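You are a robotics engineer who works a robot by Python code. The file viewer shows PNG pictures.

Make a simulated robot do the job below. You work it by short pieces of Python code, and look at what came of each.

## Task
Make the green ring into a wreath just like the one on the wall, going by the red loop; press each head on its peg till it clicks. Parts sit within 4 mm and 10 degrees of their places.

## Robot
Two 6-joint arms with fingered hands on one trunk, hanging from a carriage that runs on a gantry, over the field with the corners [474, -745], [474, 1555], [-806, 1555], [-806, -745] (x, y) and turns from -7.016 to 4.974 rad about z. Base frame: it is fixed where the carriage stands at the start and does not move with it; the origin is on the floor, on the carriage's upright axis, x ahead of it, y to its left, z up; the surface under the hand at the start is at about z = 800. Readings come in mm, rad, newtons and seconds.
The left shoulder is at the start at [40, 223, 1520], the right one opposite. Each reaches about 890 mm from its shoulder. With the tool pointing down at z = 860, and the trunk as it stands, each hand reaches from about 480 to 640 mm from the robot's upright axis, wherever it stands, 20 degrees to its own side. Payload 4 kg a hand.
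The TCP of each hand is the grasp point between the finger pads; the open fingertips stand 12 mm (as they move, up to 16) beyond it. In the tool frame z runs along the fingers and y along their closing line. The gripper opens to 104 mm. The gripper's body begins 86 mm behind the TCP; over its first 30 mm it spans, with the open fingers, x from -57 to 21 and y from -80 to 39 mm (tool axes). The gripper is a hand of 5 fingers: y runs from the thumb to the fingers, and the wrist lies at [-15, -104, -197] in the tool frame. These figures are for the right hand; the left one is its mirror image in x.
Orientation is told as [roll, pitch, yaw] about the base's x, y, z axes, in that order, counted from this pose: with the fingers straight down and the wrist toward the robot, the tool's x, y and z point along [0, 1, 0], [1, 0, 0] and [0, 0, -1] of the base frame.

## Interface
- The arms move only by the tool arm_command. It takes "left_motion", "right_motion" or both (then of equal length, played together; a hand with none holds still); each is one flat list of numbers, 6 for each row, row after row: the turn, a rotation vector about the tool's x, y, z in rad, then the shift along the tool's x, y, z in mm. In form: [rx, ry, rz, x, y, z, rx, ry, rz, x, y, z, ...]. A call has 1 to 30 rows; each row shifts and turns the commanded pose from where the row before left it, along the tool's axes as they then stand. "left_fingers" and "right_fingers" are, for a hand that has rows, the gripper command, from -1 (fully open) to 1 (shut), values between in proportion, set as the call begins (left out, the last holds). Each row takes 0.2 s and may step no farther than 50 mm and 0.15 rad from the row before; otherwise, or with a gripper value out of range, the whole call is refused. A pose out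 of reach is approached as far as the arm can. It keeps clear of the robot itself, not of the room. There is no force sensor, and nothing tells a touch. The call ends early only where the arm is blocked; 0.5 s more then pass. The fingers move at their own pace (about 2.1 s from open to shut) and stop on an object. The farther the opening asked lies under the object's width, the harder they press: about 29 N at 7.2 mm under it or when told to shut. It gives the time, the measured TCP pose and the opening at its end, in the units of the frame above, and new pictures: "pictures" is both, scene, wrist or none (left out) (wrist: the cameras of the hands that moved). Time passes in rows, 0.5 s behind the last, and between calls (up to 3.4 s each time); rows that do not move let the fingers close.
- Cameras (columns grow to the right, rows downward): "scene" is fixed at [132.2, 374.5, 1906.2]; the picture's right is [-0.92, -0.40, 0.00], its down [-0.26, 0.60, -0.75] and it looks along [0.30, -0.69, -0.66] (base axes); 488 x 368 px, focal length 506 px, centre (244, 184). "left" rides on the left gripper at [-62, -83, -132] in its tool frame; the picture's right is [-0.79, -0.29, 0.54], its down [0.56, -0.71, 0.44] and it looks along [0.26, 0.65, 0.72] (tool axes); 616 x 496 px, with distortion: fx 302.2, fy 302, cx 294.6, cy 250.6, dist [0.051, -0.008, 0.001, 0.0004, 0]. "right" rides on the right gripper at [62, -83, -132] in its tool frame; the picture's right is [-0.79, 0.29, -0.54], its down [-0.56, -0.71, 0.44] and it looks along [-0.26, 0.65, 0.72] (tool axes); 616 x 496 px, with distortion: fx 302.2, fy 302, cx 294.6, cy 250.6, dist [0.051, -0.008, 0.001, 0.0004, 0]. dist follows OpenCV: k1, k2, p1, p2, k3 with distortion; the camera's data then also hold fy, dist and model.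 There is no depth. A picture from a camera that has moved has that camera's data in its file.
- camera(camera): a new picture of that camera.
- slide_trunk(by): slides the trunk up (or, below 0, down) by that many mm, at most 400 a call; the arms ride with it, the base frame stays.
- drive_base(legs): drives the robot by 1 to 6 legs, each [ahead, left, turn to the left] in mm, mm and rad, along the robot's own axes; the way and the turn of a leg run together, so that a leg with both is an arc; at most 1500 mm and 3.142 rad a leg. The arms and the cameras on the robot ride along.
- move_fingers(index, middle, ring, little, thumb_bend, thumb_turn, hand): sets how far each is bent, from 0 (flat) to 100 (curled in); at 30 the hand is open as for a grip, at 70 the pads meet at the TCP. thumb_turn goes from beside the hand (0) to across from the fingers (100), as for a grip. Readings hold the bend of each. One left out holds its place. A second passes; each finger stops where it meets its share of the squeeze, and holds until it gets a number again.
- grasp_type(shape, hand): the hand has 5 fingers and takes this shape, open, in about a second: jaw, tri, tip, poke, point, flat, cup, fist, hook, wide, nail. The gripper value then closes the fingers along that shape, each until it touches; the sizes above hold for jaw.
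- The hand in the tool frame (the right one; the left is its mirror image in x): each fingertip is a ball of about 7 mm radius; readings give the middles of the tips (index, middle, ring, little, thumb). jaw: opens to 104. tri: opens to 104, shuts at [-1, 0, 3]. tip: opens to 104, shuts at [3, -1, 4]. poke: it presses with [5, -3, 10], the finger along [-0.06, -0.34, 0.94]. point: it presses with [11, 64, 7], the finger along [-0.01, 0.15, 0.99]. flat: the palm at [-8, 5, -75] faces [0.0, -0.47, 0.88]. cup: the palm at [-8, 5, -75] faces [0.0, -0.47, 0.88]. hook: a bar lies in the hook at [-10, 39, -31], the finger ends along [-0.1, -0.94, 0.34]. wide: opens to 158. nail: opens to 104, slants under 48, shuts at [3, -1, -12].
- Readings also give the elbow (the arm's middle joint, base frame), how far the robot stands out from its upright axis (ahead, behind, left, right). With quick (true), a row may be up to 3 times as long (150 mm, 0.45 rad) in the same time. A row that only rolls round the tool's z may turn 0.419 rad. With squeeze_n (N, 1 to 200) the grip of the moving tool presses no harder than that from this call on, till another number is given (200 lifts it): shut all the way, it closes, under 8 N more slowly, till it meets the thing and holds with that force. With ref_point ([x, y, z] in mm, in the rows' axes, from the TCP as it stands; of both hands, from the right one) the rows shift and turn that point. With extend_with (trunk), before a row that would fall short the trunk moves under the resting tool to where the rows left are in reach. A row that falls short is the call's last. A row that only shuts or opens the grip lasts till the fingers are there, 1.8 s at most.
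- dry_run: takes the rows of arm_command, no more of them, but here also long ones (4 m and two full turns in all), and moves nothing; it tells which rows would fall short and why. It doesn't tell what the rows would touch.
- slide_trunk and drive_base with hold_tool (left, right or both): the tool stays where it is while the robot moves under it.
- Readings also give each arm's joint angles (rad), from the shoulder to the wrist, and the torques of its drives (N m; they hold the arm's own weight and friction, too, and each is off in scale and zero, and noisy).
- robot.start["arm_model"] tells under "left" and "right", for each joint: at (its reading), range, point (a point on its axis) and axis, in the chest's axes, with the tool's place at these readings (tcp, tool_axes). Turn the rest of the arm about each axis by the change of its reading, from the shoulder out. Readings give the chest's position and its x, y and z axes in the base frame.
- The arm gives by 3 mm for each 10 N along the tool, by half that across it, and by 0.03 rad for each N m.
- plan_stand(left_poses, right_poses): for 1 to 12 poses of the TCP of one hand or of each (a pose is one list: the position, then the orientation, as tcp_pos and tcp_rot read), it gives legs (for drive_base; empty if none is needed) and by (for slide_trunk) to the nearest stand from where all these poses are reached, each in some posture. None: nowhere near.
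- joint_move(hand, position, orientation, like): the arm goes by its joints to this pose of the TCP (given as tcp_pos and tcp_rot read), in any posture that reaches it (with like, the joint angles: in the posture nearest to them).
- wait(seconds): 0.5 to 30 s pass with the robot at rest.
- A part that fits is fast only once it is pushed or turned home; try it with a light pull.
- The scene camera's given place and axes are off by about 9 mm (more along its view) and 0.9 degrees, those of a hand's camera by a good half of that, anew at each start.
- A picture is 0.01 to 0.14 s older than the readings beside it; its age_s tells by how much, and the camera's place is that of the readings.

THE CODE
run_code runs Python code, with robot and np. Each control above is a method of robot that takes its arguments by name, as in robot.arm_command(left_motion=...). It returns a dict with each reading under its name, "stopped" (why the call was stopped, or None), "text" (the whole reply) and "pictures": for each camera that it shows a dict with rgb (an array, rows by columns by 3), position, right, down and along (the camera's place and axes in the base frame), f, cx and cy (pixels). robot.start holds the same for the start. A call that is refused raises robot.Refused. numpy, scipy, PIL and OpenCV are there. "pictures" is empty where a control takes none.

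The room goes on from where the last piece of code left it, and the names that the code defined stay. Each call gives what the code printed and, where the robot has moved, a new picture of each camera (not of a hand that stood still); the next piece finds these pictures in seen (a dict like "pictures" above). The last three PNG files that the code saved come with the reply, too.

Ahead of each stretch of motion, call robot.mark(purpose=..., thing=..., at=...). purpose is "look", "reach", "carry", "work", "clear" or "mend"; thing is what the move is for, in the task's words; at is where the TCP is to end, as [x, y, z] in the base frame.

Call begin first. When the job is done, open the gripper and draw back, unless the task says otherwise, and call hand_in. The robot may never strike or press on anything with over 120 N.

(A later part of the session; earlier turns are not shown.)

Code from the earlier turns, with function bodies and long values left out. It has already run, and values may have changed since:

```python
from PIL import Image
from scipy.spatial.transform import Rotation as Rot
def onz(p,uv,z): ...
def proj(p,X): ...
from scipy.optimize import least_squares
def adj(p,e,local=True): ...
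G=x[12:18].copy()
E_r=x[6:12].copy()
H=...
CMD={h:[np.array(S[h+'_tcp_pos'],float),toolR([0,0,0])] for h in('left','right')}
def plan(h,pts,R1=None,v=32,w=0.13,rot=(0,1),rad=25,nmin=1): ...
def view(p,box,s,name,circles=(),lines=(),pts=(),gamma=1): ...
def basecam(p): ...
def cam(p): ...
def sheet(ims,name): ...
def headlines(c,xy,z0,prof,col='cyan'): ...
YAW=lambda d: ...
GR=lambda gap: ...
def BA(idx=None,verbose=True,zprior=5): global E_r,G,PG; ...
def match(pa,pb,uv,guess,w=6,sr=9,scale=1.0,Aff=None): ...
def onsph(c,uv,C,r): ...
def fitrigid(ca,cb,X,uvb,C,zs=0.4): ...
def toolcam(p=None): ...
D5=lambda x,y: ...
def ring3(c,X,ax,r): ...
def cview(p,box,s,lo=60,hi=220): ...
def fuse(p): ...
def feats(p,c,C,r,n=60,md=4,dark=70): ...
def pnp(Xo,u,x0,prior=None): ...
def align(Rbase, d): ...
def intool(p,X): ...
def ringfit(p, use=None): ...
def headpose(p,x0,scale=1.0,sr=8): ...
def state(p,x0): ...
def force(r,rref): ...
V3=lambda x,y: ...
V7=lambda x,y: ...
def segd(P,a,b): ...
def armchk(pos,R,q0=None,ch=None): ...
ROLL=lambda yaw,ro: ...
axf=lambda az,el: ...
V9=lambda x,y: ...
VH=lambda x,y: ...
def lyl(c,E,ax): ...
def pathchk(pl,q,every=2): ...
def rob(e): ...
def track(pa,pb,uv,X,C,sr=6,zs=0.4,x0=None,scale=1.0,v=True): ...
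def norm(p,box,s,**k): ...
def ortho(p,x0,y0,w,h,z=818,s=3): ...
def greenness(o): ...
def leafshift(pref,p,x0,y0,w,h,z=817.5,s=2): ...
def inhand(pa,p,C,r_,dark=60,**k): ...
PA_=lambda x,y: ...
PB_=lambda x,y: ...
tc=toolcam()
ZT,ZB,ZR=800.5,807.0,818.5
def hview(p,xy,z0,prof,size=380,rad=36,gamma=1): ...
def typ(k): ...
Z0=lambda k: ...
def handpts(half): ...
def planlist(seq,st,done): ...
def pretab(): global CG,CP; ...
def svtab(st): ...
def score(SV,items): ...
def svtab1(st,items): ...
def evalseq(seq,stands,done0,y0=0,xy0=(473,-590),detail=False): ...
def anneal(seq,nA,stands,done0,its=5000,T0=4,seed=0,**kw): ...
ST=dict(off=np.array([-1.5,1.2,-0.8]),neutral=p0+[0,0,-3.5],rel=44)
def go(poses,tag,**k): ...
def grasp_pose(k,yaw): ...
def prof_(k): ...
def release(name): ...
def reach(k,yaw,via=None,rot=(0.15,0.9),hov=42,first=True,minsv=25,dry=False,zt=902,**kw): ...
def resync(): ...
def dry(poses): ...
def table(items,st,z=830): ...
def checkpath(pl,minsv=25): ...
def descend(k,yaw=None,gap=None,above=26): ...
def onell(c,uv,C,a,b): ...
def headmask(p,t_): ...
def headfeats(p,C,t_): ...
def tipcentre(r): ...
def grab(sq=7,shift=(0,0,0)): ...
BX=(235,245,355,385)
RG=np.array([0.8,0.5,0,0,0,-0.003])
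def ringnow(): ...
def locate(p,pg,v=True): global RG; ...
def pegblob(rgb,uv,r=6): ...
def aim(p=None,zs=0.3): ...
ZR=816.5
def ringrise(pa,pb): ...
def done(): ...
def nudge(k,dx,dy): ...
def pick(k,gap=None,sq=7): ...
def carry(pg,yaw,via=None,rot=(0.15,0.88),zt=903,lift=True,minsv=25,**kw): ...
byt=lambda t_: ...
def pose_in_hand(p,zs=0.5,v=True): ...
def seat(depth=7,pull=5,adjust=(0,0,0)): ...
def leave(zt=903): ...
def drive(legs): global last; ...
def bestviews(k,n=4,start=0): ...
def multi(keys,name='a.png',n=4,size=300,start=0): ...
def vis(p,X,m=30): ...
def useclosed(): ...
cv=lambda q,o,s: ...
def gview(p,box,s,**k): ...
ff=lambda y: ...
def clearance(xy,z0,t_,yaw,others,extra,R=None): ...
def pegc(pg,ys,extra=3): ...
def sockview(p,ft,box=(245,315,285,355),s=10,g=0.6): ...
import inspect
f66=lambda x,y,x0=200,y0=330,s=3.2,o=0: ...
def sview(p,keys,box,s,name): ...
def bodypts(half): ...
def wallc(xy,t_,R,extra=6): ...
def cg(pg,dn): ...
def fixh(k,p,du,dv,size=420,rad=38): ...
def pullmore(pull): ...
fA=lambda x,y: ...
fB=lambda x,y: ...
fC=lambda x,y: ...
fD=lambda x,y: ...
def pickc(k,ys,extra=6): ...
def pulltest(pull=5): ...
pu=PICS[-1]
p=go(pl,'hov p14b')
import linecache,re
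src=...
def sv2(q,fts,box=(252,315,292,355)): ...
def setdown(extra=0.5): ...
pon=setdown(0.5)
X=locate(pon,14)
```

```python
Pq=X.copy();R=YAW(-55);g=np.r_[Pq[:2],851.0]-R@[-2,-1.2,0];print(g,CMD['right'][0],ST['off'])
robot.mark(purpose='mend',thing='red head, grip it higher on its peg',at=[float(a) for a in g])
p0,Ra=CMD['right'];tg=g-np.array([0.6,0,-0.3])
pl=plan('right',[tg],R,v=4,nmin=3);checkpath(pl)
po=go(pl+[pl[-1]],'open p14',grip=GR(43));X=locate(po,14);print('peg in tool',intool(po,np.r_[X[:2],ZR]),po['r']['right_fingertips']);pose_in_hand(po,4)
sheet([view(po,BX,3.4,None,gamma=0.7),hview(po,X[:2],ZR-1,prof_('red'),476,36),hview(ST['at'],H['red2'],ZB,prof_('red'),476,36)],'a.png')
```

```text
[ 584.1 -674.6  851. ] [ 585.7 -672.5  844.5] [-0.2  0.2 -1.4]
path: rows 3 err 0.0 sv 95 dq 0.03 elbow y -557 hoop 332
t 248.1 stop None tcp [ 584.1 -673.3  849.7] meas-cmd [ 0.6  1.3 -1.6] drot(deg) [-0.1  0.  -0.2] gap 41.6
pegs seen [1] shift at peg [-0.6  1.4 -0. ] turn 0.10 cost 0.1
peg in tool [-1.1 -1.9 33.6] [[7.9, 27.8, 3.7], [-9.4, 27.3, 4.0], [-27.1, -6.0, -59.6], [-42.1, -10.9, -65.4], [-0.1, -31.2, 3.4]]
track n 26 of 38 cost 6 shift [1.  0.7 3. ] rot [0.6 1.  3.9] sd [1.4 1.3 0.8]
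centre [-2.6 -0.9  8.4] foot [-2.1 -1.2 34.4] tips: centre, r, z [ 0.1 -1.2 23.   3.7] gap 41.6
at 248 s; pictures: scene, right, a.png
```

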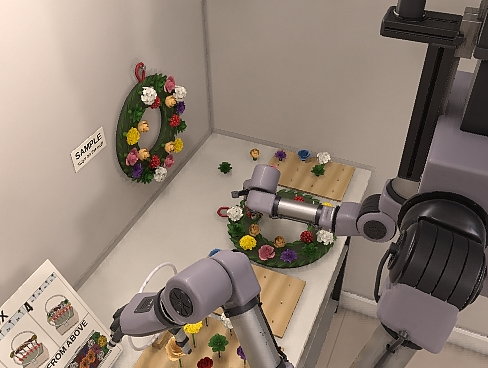

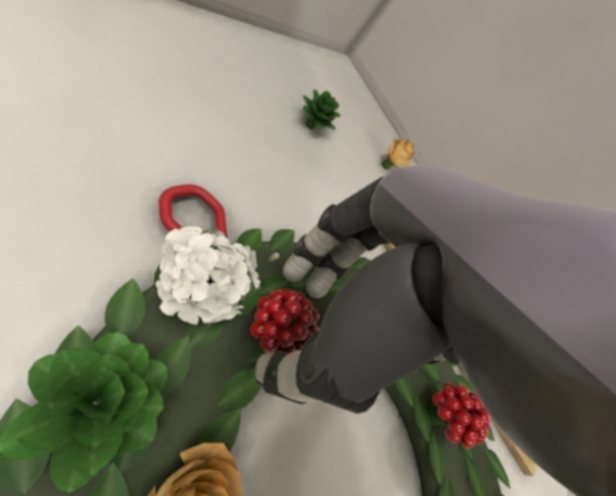

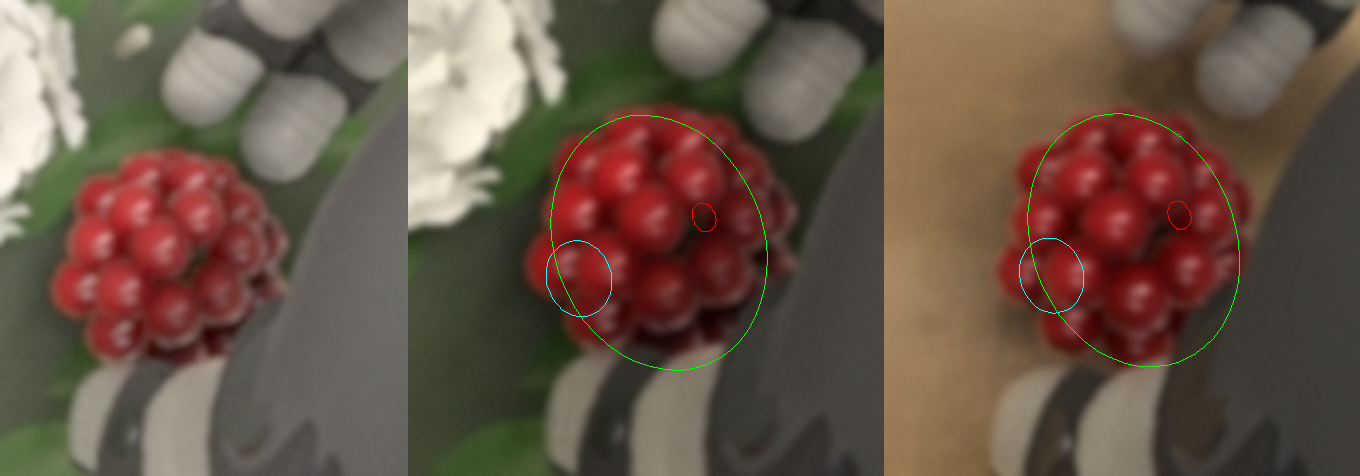

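```python
p0,R=CMD['right'];robot.mark(purpose='work',thing='red head, press on its peg',at=[float(a) for a in p0+[0.6,1.3,-7]])
pg_=go([(p0,R)]*3,'regrip',grip=1,squeeze_n=10);pose_in_hand(pg_,1);ST['hp']=pg_
ST['neutral']=p0-[0,0,1.0]
pp=go([(p0-[0,0,z],R) for z in(3.5,7)],'press');ST['pp']=pp;x0=ST['x'].copy();F=force(pp['r'],pg_['r']);pose_in_hand(pp,3)
print('press force',F,'went down',pp['T'][2]-pg_['T'][2],'slip',ST['x'][:3]-x0[:3],np.degrees(ST['x'][3:]-x0[3:]))
sheet([view(q,BX,3,None,gamma=0.7) for q in(po,pg_,pp)],'a.png')
if F[2]>5 and np.abs(ST['x'][3:]-x0[3:]).max()<0.14: ok=pulltest(7)
```

```text
t 249.8 stop None tcp [ 584.  -673.   849.9] meas-cmd [ 0.5  1.6 -1.4] drot(deg) [-0.1  0.  -0.2] gap 30.3
track n 31 of 38 cost 8 shift [0.2 3.1 3.4] rot [ 3.1 -0.   3.2] sd [1.2 1.2 0.7]
centre [-3.4  1.5  8.7] foot [-3.3  0.1 34.7] tips: centre, r, z [-2.  -0.4 16.9  3.4] gap 30.3
t 250.7 stop None tcp [ 582.9 -674.   847.4] meas-cmd [-0.6  0.6  3.1] drot(deg) [-0.2 -0.1 -0.2] gap 30.7
track n 36 of 38 cost 8 shift [-0.3  3.   2.8] rot [ 1.3 -0.9  3.7] sd [1.1 1.1 0.6]
centre [-4.   1.4  8.1] foot [-4.3  0.8 34.1] tips: centre, r, z [-2.8 -1.1 17.   2.8] gap 30.7
press force [-2.   0.6  7.6] went down -3.2916386342519672 slip [-0.5 -0.2 -0.6] [-1.9 -0.9  0.5]
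t 251.4 stop None tcp [ 582.7 -673.4  854.2] meas-cmd [-0.8  1.2 -3.1] drot(deg) [-0.2 -0.1 -0.2] gap 29.6
pull force [ 0.2 -0.3 -2.8] hand rose 7.6 rise against the ring (-1.0, 62) head in grip [0.4 0.6 1.8] tilt 2.0
HOLDS
at 251 s; pictures: scene, right, a.png, b.png
```

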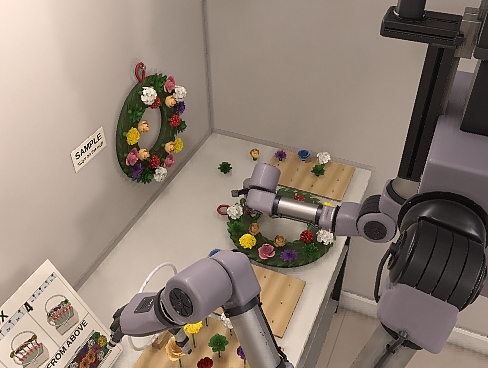

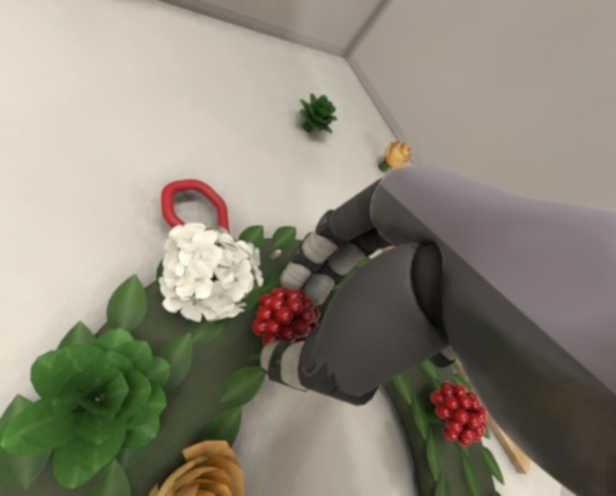

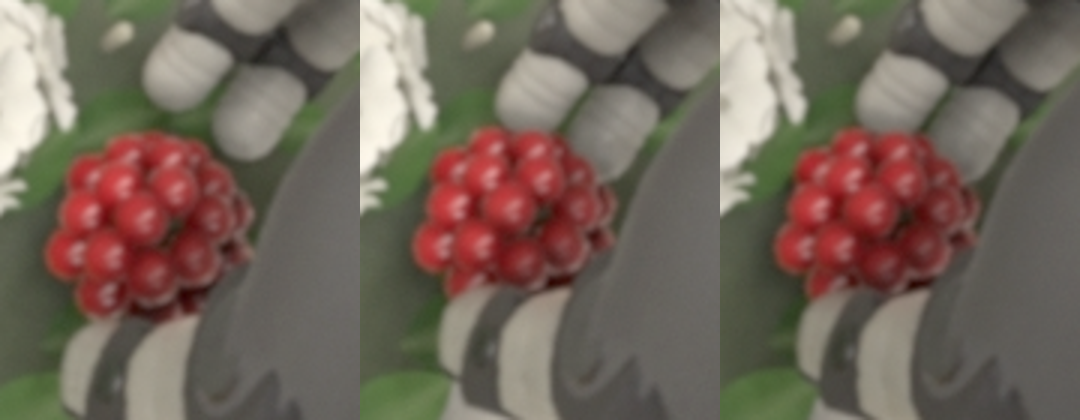

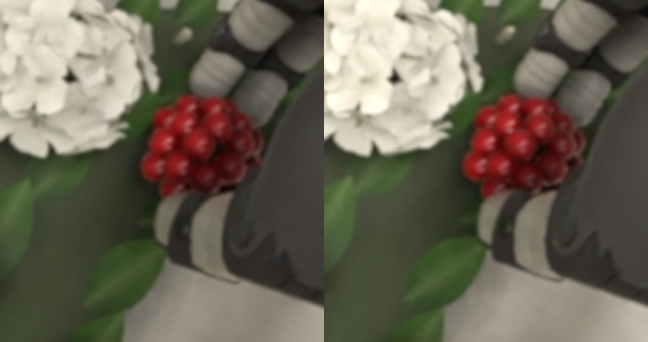

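```python
ST['rel']+=4;done();leave(905)
robot.mark(purpose='reach',thing='green head',at=[761.,-858.,828.]);drive([[80,-48,0]])
reach('greenL',-25,first=False,zt=900)
sheet([Image.open('a.png').copy(),view(ST['hov'],(0,0,616,496),1.0,None)],'a.png')
```

```text
t 252.1 stop None tcp [ 583.3 -674.   848.5] meas-cmd [-0.2  0.6 -1.8] drot(deg) [-0.2  0.  -0.1] gap 29.5
t 254.3 stop None tcp [ 583.6 -673.9  905. ] meas-cmd [0.1 0.7 0. ] drot(deg) [-0.1 -0.  -0.2] gap 43.0
drove None [126.8, -400.9, 1385.1] [663.1, -722.2, 904.4] [569.4, -75.2, 1126.1]
path: rows 9 err 0.0 sv 78 dq 0.15 elbow y -710 hoop 368
t 258.0 stop None tcp [ 762.3 -859.6  868.7] meas-cmd [-1.3 -1.5 -3. ] drot(deg) [-0.1  0.3  0.1] gap 43.0
at 258 s; pictures: scene, right, left, a.png
```

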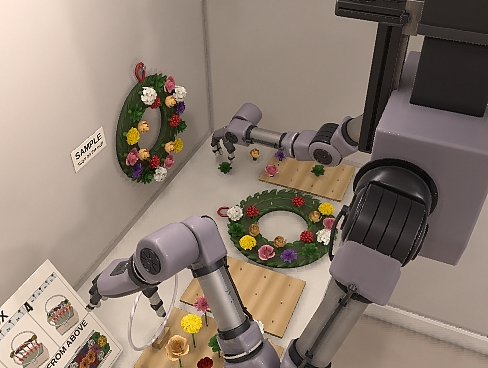

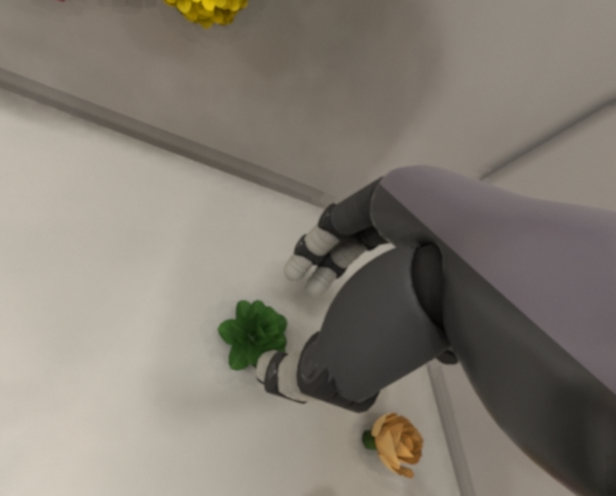

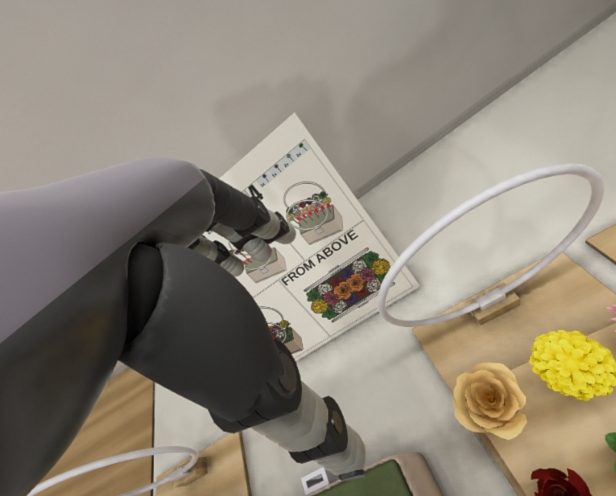

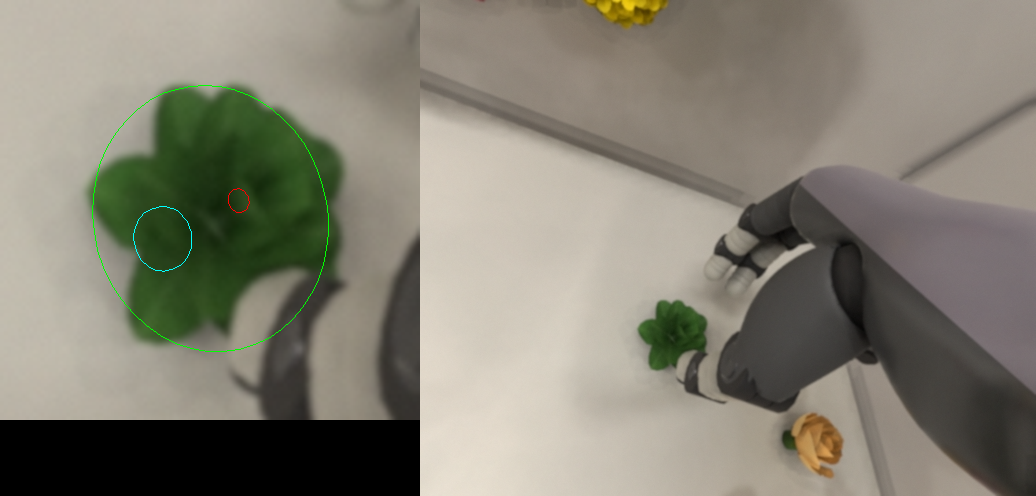

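```python
p=ST['hov']
sheet([hview(q,H[k],Z0(k),prof_(k),340,38,gamma=0.7) for q,k in((p,'greenL'),(byt('hov red2'),'greenL'),(byt('hov yellow2'),'greenL'),(byt('hov p14'),'greenL'),(byt('open p14'),'greenL'))],'a.png')
sheet([hview(q,H[k],Z0(k),prof_(k),340,38,gamma=0.7) for q,k in((p,'orC'),(byt('hov red2'),'orC'),(byt('hov yellow2'),'orC'),(byt('hov red2'),'pink3'),(byt('hov red2'),'purple2'))],'b.png')
print(pegc(1,range(-30,30,5)))
```

```text
{-30: np.float64(-11.4), -25: np.float64(-10.2), -20: np.float64(-8.3), -15: np.float64(-6.1), -10: np.float64(-3.5), -5: np.float64(-0.5), 0: np.float64(2.6), 5: np.float64(5.9), 10: np.float64(9.2), 15: np.float64(12.6), 20: np.float64(15.9), 25: np.float64(19.0)}
at 258 s; pictures: a.png, b.png
```

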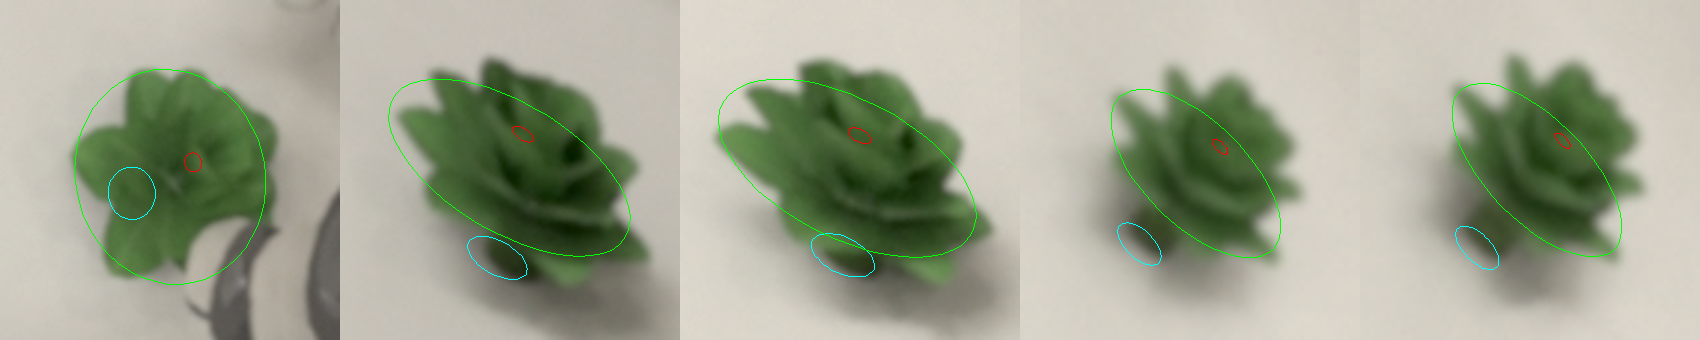

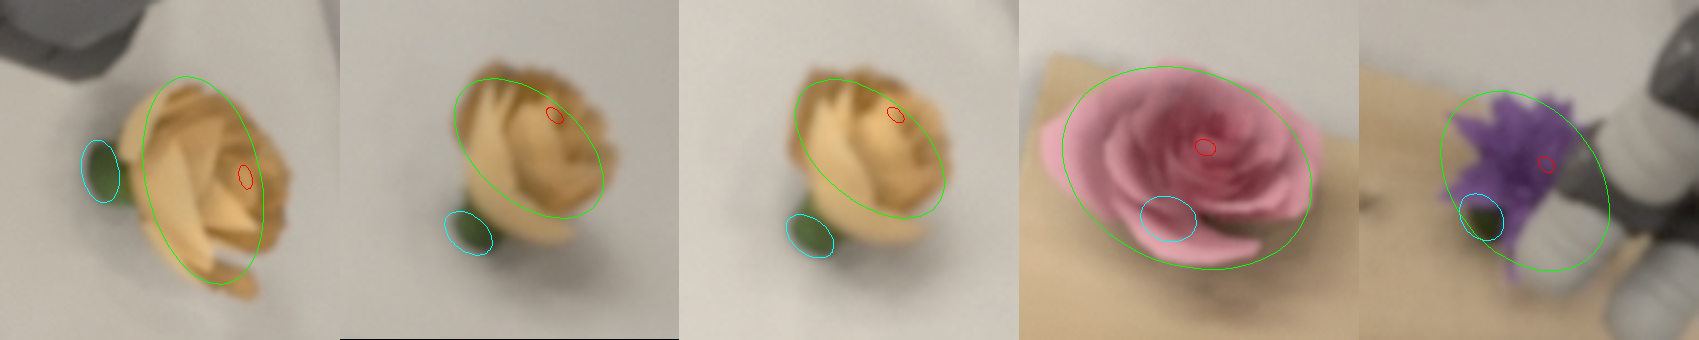

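```python
fixh('greenL',p,5,0);H['orC']=(695.5,-969)
if pick('greenL',58): carry(1,20,zt=902)
```

```text
greenL [ 761.2 -857.9] -> [ 761.3 -858.9]
path: rows 4 err 0.0 sv 48 dq 0.10 elbow y -709 hoop 469
t 259.3 stop None tcp [ 763.3 -857.1  828.3] meas-cmd [-1.3  0.7 -2.3] drot(deg) [-0.1  0.2  0. ] gap 55.0
head in tool [-1.9 -1.3  4.1]
t 261.0 stop None tcp [ 763.2 -857.1  828.3] meas-cmd [-1.4  0.7 -2.3] drot(deg) [-0.2  0.2  0. ] gap 44.0
track n 39 of 40 cost 16 shift [-0.2  1.7 -0.2] rot [-1.4  0.5 -0.7] sd [0.7 0.9 0.3]
centre [-2.   0.4  3.9] foot [-1.8  1.  26.9] tips: centre, r, z [-2.6  0.6 22.8  3.7] gap 44.0
GRIP OK
path: rows 12 err 0.0 sv 54 dq 0.20 elbow y -719 hoop 470
t 263.8 stop None tcp [ 623.7 -702.2  875.9] meas-cmd [-0.6 -0.5 -1.7] drot(deg) [-0.1 -0.1  0.2] gap 43.5
track n 29 of 40 cost 19 shift [-1.   0.9 -0.3] rot [ 0.6 -2.8  0.3] sd [1.  1.3 0.4]
centre [-2.8 -0.4  3.9] foot [-3.9 -0.6 26.8] tips: centre, r, z [-2.9  0.6 22.7  3.5] gap 43.5
pegs seen [1, 2] shift at peg [-0.4 -0.6 -0.1] turn 0.03 cost 0.1
to go [  0.    2.4 -25.8]
tilt 3.9
at 264 s; pictures: scene, right, b.png, a.png
```

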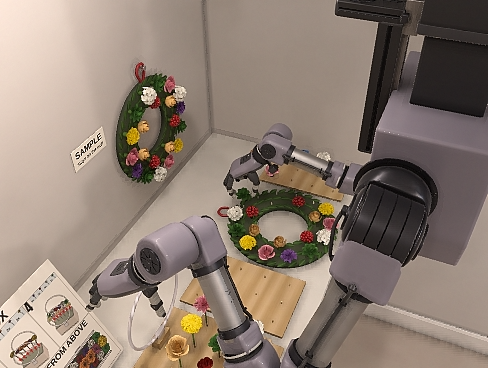

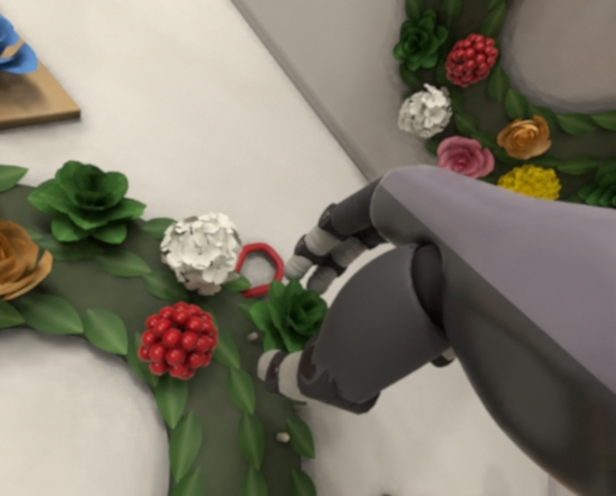

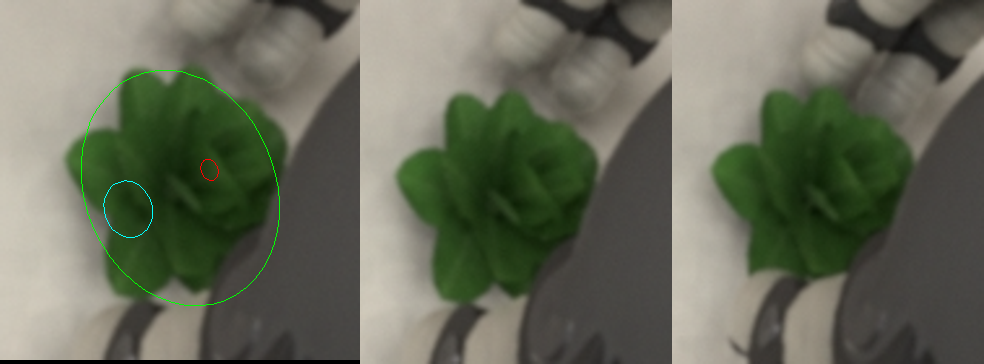

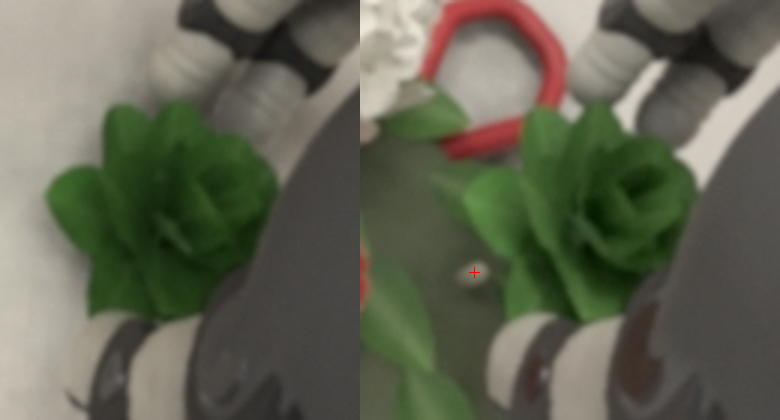

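```python
ST['d']=Rot.from_rotvec(np.radians([-0.3,-1.3,0])).apply(ST['d0'])
ok=seat(depth=7,pull=6,adjust=(0.9,0.8,0))
if ok:
    ST['rel']+=3;done();reach('orC',-40,zt=906)
    sheet([Image.open('a.png').copy(),view(ST['hov'],(0,0,616,496),1.0,None)],'a.png')
```

```text
t 265.7 stop None tcp [ 624.3 -700.   840.2] meas-cmd [0.4 0.4 4.4] drot(deg) [ 0.1 -0.1  0.1] gap 43.9
press force [-2.3 -0.2  9.4] went down -36.7 seat at -34.8 slip [-1.5  0.3 -2.1] [-4.6  0.1  0.6]
t 266.6 stop None tcp [ 623.6 -698.9  845.9] meas-cmd [-0.3  1.5 -2.9] drot(deg) [ 0.1 -0.1  0.2] gap 42.7
pull force [ 0.  -0.2 -2.7] hand rose 6.2 rise against the ring (1.3, 44) head in grip [ 3.2 -1.5 -1.9] tilt 4.6
HOLDS
t 267.3 stop None tcp [ 622.4 -700.5  840.8] meas-cmd [-1.5 -0.1 -2. ] drot(deg) [ 0.1 -0.1  0.2] gap 42.5
path: rows 15 err 0.0 sv 83 dq 0.14 elbow y -770 hoop 463
t 271.7 stop None tcp [ 698.2 -968.7  879.2] meas-cmd [-0.5  0.1 -0.5] drot(deg) [0.1 0.3 0.2] gap 55.2
at 272 s; pictures: scene, right, b.png, a.png
```

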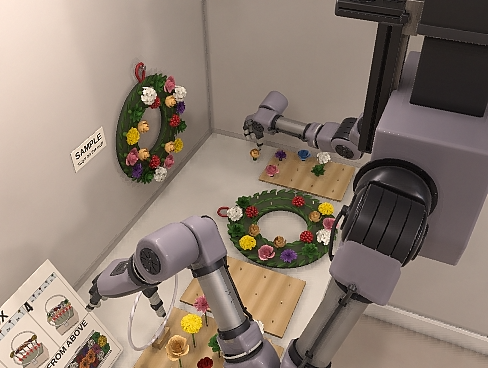

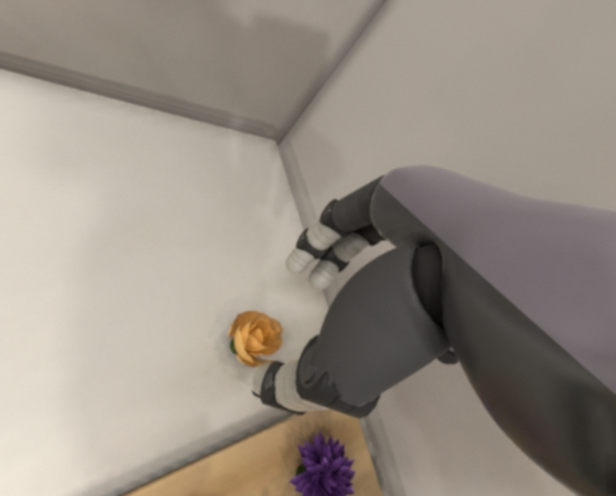

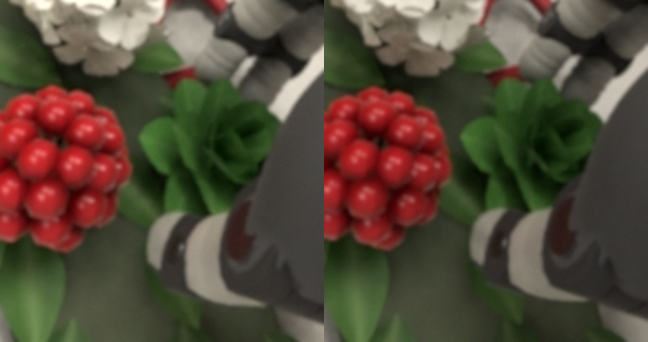

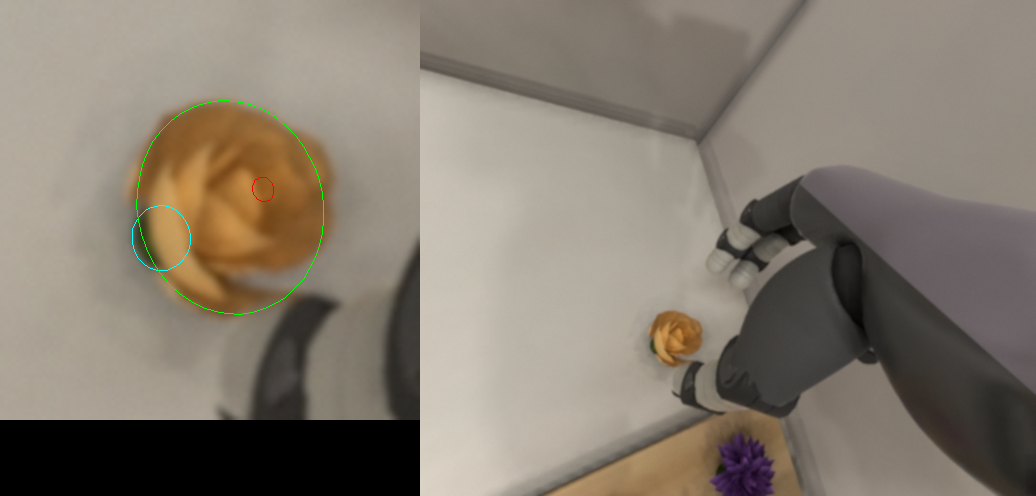

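```python
print(pegc(15,range(-75,-25,5)))
if pick('orC',49):
    carry(15,-55,zt=905)
    sheet([Image.open('a.png').copy(),sockview(ST['hp'],ST['foot']),sockview(ST['closed'],ST['foot'])],'a.png')
```

```text
{-75: np.float64(27.5), -70: np.float64(29.0), -65: np.float64(30.9), -60: np.float64(33.4), -55: np.float64(35.5), -50: np.float64(37.4), -45: np.float64(39.1), -40: np.float64(40.7), -35: np.float64(41.8), -30: np.float64(39.4)}
path: rows 4 err 0.0 sv 63 dq 0.08 elbow y -768 hoop 546
t 273.6 stop None tcp [ 697.7 -971.2  836.3] meas-cmd [-1.  -1.6 -1.1] drot(deg) [0.  0.4 0.2] gap 49.2
head in tool [ 1.  -2.3  5.3]
t 275.5 stop None tcp [ 697.9 -971.2  836.3] meas-cmd [-0.8 -1.6 -1.1] drot(deg) [0.  0.4 0.2] gap 33.1
track n 22 of 23 cost 10 shift [-0.2  3.  -0.1] rot [ 1.3  1.1 -1. ] sd [1.8 1.6 1. ]
centre [0.8 0.7 5.2] foot [ 1.5  0.2 35.7] tips: centre, r, z [-0.6  0.4 17.   3.2] gap 33.1
GRIP OK
path: rows 13 err 0.0 sv 67 dq 0.18 elbow y -772 hoop 416
t 278.5 stop None tcp [ 546.4 -752.   883.2] meas-cmd [-1.1 -1.5 -1.8] drot(deg) [-0.  0.  0.] gap 32.9
track n 16 of 23 cost 5 shift [-0.6  4.1 -0.1] rot [-2.9 -0.3 -1.2] sd [3.  2.4 1.4]
centre [0.4 1.8 5.2] foot [ 0.4  3.5 35.7] tips: centre, r, z [-0.6  0.5 16.9  3.4] gap 32.9
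pegs seen [2, 5, 15] shift at peg [-0.3  1.1  0. ] turn 0.23 cost 1.1
to go [ -1.2   5.4 -24.4]
tilt 4.5
at 279 s; pictures: scene, right, b.png, a.png
```

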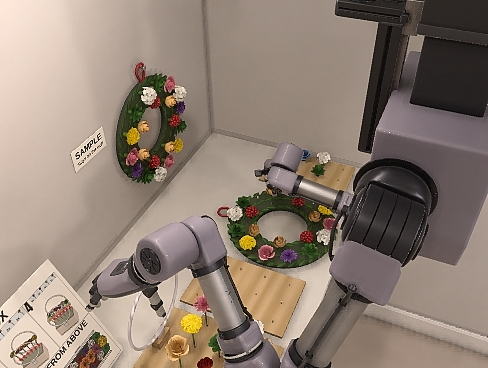

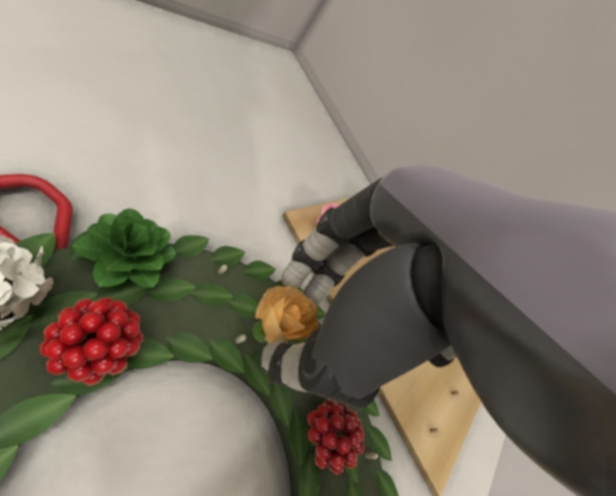

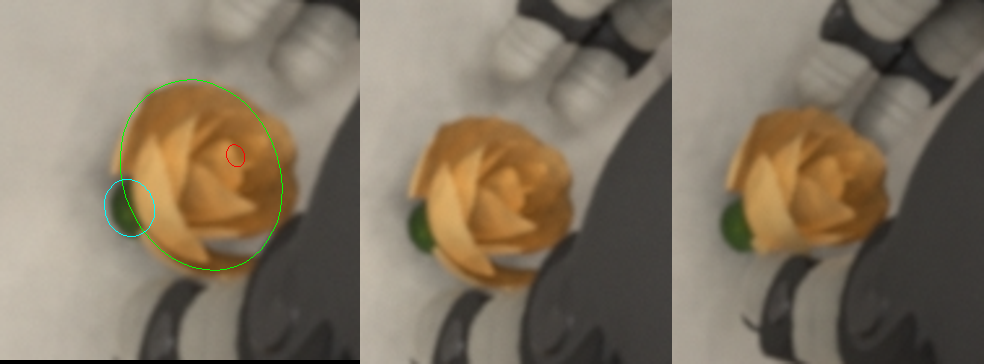

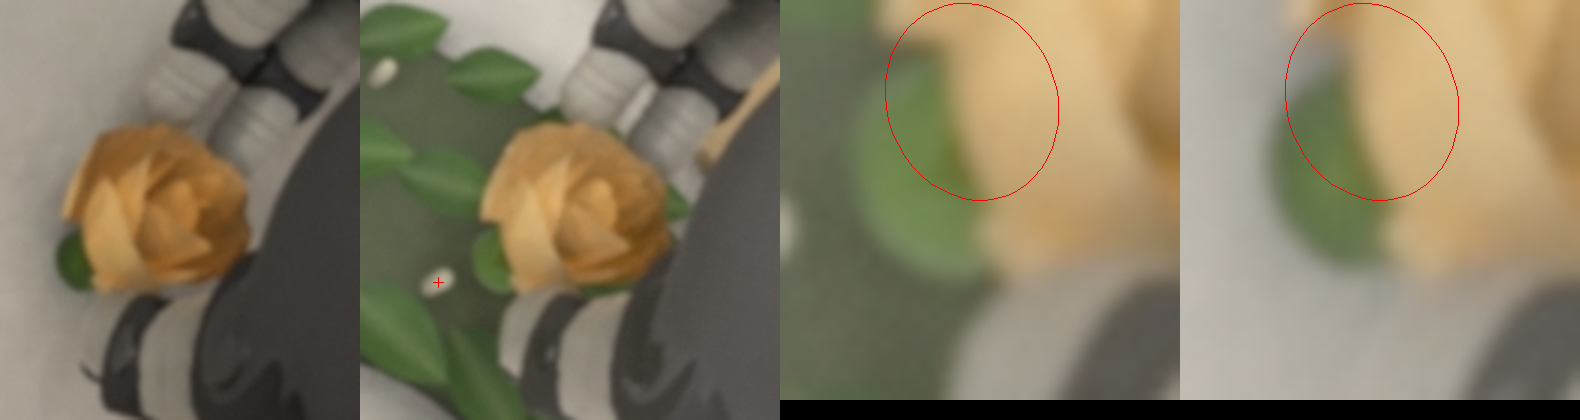

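```python
def rimfit(pts,z,r=6.3,f0=(0,-2),d=(0,0,1)):
    def res(x):
        c_=ring3(tc,np.r_[x,z],np.array(d,float),r);return [np.min(np.linalg.norm(np.concatenate([np.linspace(c_[i],c_[i+1],8) for i in range(len(c_)-1)])-q,axis=1)) for q in pts]
    return np.r_[least_squares(res,f0,diff_step=0.05,x_scale=1).x,z]
pts=[((x-780)/10+245-.5,y/10+315-.5) for x,y in[(856,160),(866,215),(893,257),(945,283),(868,100),(900,64)]]
ft=rimfit(pts,35.6,f0=(0.3,-3.5));print(ft)
cen=np.array([0.0,0.6,5.2]);d=(ft-cen)/np.linalg.norm(ft-cen);print('d',d,np.degrees(np.arccos(-(ST['hp']['R']@d)[2])))
sheet([sockview(ST['hp'],ft),sockview(ST['closed'],ft),sockview(ST['at'],np.array([1,-2.3,35.8]))],'a.png')
```

```text
[ 0.6 -1.7 35.6]
d [ 0.  -0.1  1. ] 3.3152020859878917
at 279 s; pictures: a.png
```

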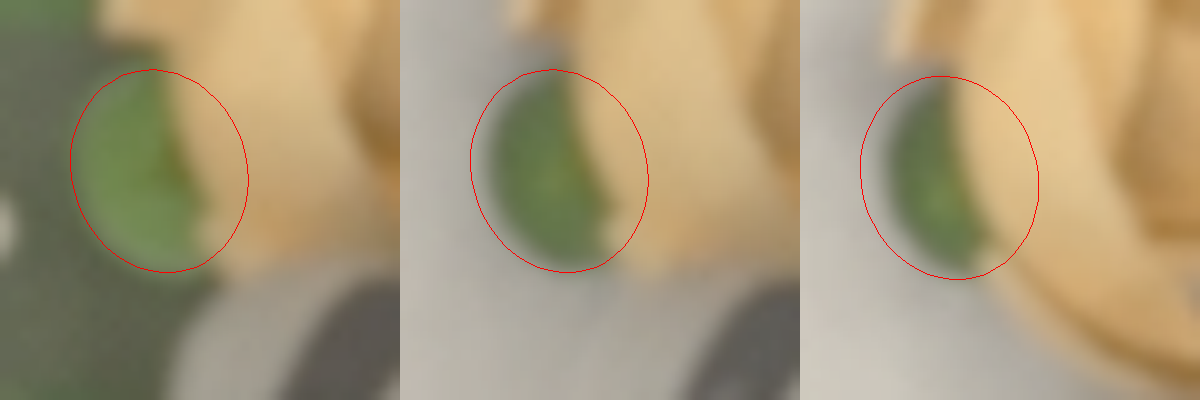

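```python
ST['foot']=np.array([0.2,-2.0,35.6]);d=ST['foot']-cen;ST['d']=d/np.linalg.norm(d);ST['x']=np.r_[cen-ST['C'],np.cross(ST['d0'],ST['d'])]
pc=pickc('pink3',range(-90,-20,10));print(pc,pegc(2,range(-90,-35,5)))
ok=seat(depth=6.5,pull=7)
if ok:
    ST['rel']+=6;done();reach('pink3',-58,zt=903)
    sheet([Image.open('a.png').copy(),view(ST['hov'],(0,0,616,496),1.0,None)],'a.png')
```

```text
{-90: 16.0, -80: 15.4, -70: 16.0, -60: 19.5, -50: 25.3, -40: 32.8, -30: 35.0} {-90: np.float64(1.1), -85: np.float64(3.4), -80: np.float64(6.0), -75: np.float64(8.9), -70: np.float64(11.9), -65: np.float64(15.0), -60: np.float64(18.1), -55: np.float64(21.2), -50: np.float64(24.3), -45: np.float64(27.4), -40: np.float64(30.4)}
t 280.4 stop None tcp [ 547.7 -750.6  850.3] meas-cmd [-0.  -2.8  5.1] drot(deg) [ 0.1 -0.2  0.2] gap 33.5
press force [-0.6 -1.  10.9] went down -34.4 seat at -33.4 slip [ 0.7  0.3 -2.6] [-5.4 -0.7 -1.4]
t 281.1 stop None tcp [ 546.1 -748.8  855.1] meas-cmd [-1.6 -1.  -3.6] drot(deg) [0.1 0.3 0.1] gap 31.2
pull force [ 0.3  0.  -3.6] hand rose 5.7 rise against the ring (1.4, 49) head in grip [ 1.2 -1.2  1.3] tilt 5.2
HOLDS
t 281.7 stop None tcp [ 547.  -748.9  851.1] meas-cmd [-0.7 -1.1 -0.6] drot(deg) [-0.1  0.1  0.2] gap 31.2
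path: rows 10 err 0.0 sv 90 dq 0.11 elbow y -741 hoop 400
t 285.2 stop None tcp [ 605.  -897.1  879.6] meas-cmd [-1.8 -0.8 -0.4] drot(deg) [-0.2  0.  -0.2] gap 45.8
at 285 s; pictures: scene, right, b.png, a.png
```

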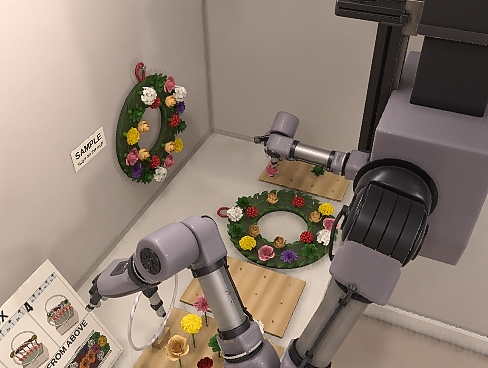

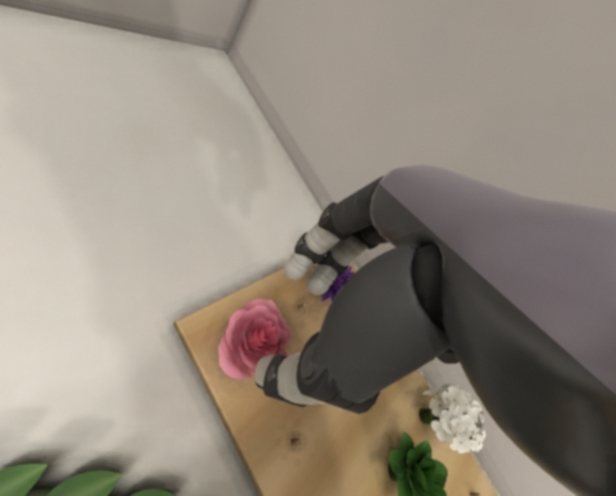

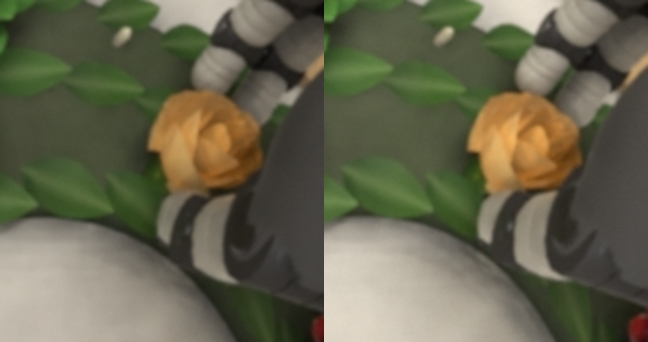

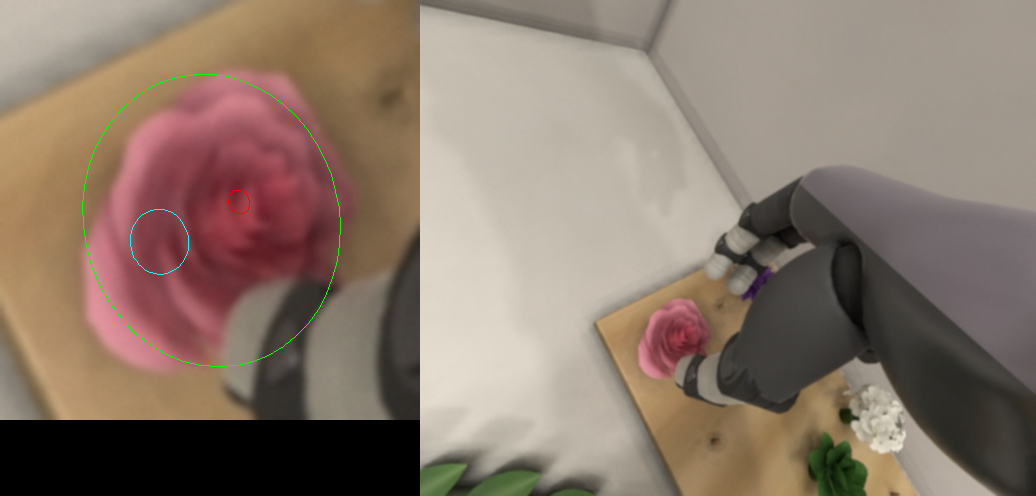

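```python
p=ST['hov'];fixh('pink3',p,5,4);pc=pegc(2,range(-90,-35,2));yy=max(pc,key=pc.get);print(yy,pc[yy])
if pick('pink3'): carry(2,yy,zt=903)
```

```text
pink3 [ 603.3 -896.3] -> [ 602.2 -896.8]
-64 15.3
path: rows 4 err 0.0 sv 98 dq 0.05 elbow y -740 hoop 524
t 286.5 stop None tcp [ 604.6 -895.2  837. ] meas-cmd [-1.5  1.8 -0.9] drot(deg) [-0.2  0.  -0.2] gap 61.3
head in tool [-2.9  0.1  5.3]
t 288.5 stop None tcp [ 604.6 -895.3  837.4] meas-cmd [-1.5  1.7 -0.5] drot(deg) [-0.2  0.  -0.2] gap 42.5
track n 31 of 35 cost 20 shift [-0.8 -0.6 -0.1] rot [ 1.  -1.1  2.1] sd [0.8 1.1 0.4]
centre [-3.7 -0.5  5.2] foot [-4.1 -1.  30.2] tips: centre, r, z [-1.8 -0.8 23.2  3.9] gap 42.5
GRIP OK
path: rows 9 err 0.0 sv 99 dq 0.10 elbow y -741 hoop 398
t 290.8 stop None tcp [ 600.4 -761.5  877.3] meas-cmd [-2.6 -0.7 -1.8] drot(deg) [-0.1  0.2  0.1] gap 41.9
track n 30 of 35 cost 18 shift [-0.5 -0.9 -0.1] rot [ 0.9 -0.5  1.2] sd [0.8 1.1 0.4]
centre [-3.5 -0.8  5.2] foot [-3.6 -1.2 30.2] tips: centre, r, z [-1.8 -0.8 23.2  3.9] gap 41.9
no pegs seen
to go [  1.3   0.7 -23.2]
tilt 0.4
at 291 s; pictures: scene, right, b.png, a.png
```

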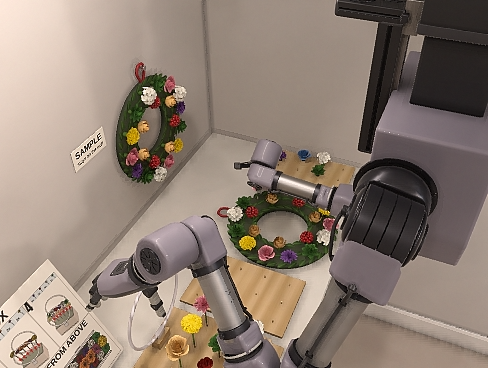

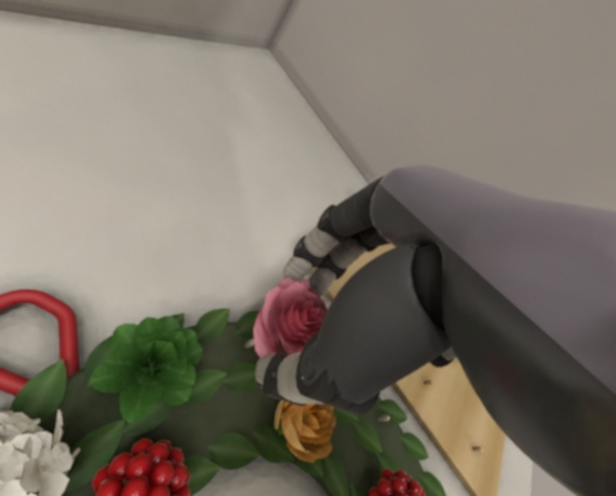

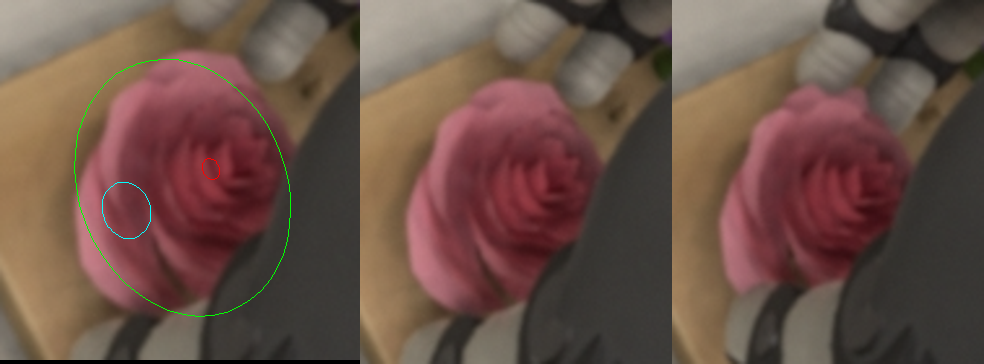

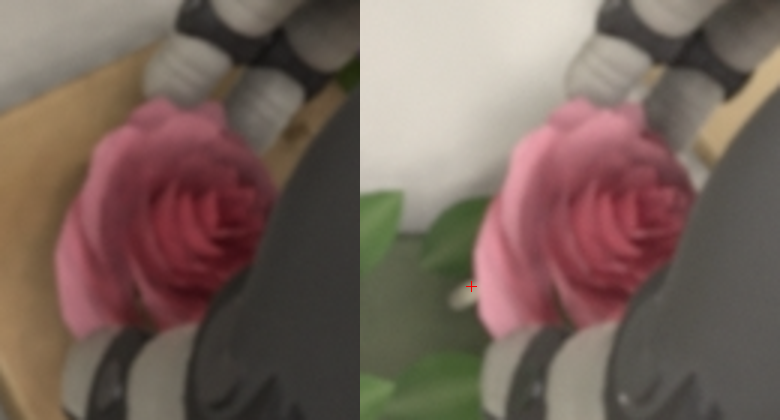

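```python
p=ST['hp'];c=adj(p,E_r);P=ringnow();L=[(proj(c,[P[i]+[0,0,3],P[i]-[0,0,G[2]-ZR]]),'red') for i in(2,3,4,5)];pts=[(proj(c,P[i])[0],'blue') for i in(2,3,4,5)]
q=byt('hov p15');c2=adj(q,E_r)
sheet([view(p,(232,325,272,365),11,None,lines=L,pts=pts,gamma=0.7),view(p,(364,398,404,438),11,None,lines=L,pts=pts,gamma=0.7),view(q,(222,320,262,360),11,None,gamma=0.7,pts=[(proj(tc,intool(q,ringnow()[15]))[0],'blue')],lines=[(proj(c2,[P[15]+[0,0,3],P[15]-[0,0,7.5]]),'red')])],'a.png')
```

```text
at 291 s; pictures: a.png
```

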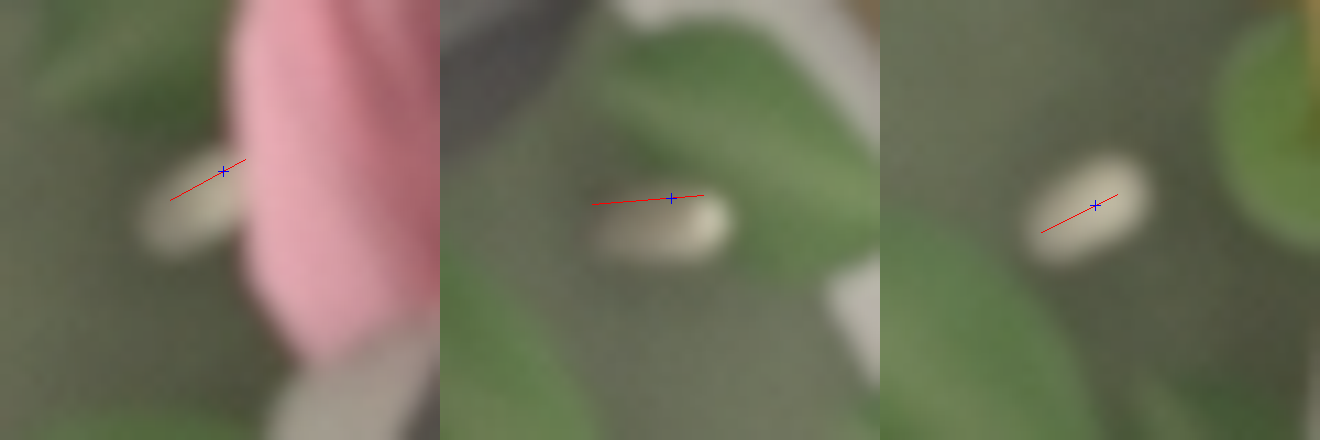

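```python
u=proj(c,P[2])[0]+[-1.1,2.3];X=onz(c,u,P[2,2])[0];X4=onz(c,proj(c,P[4])[0]+[0.3,2.5],P[4,2])[0];print(X-P[2],X4-P[4]);RG[:2]+=0.6*(X-P[2])[:2]
ST['pk']=intool(p,X);print('to go',p['R']@(ST['pk']-ST['foot']))
ok=seat(depth=7.5,pull=6)
for y in(-30,-40,-45,-50,-55,-60):
    print(y,[(ro,round(wallc(H['white2'],'white',ROLL(y,ro))),round(clearance(H['white2'],ZB,'white',y,[(H['blue2'],ZB,'blue'),(H['green3'],ZB,'green')],6,ROLL(y,ro)))) for ro in(0,-6,-12,-18)])
```

```text
[-0.7  1.6  0. ] [-1.1  1.2  0. ]
to go [  0.6   2.3 -23.2]
t 292.7 stop None tcp [ 602.9 -760.9  841.5] meas-cmd [-0.7 -2.4  2. ] drot(deg) [-0.1  0.1  0.2] gap 43.1
press force [-3.8  0.4  9.9] went down -35.8 seat at -32.2 slip [-0.3  0.2 -1. ] [-1.  -0.5 -2. ]
t 293.4 stop None tcp [ 600.2 -758.9  850. ] meas-cmd [-3.4 -0.4 -3. ] drot(deg) [-0.2  0.3  0.2] gap 42.4
pull force [ 0.6 -0.1 -3.2] hand rose 8.3 rise against the ring (1.2, 139) head in grip [ 0.8 -0.3  0.8] tilt 1.7
HOLDS
-30 [(0, 0, 4), (-6, 4, 4), (-12, 8, 3), (-18, 13, 2)]
-40 [(0, 0, 10), (-6, 4, 9), (-12, 7, 8), (-18, 11, 7)]
-45 [(0, 0, 13), (-6, 4, 12), (-12, 7, 12), (-18, 11, 11)]
-50 [(0, 1, 10), (-6, 5, 10), (-12, 8, 10), (-18, 11, 9)]
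-55 [(0, 3, 7), (-6, 6, 7), (-12, 8, 7), (-18, 10, 6)]
-60 [(0, 2, 4), (-6, 3, 4), (-12, 5, 4), (-18, 7, 4)]
at 293 s; pictures: scene, right, b.png
```

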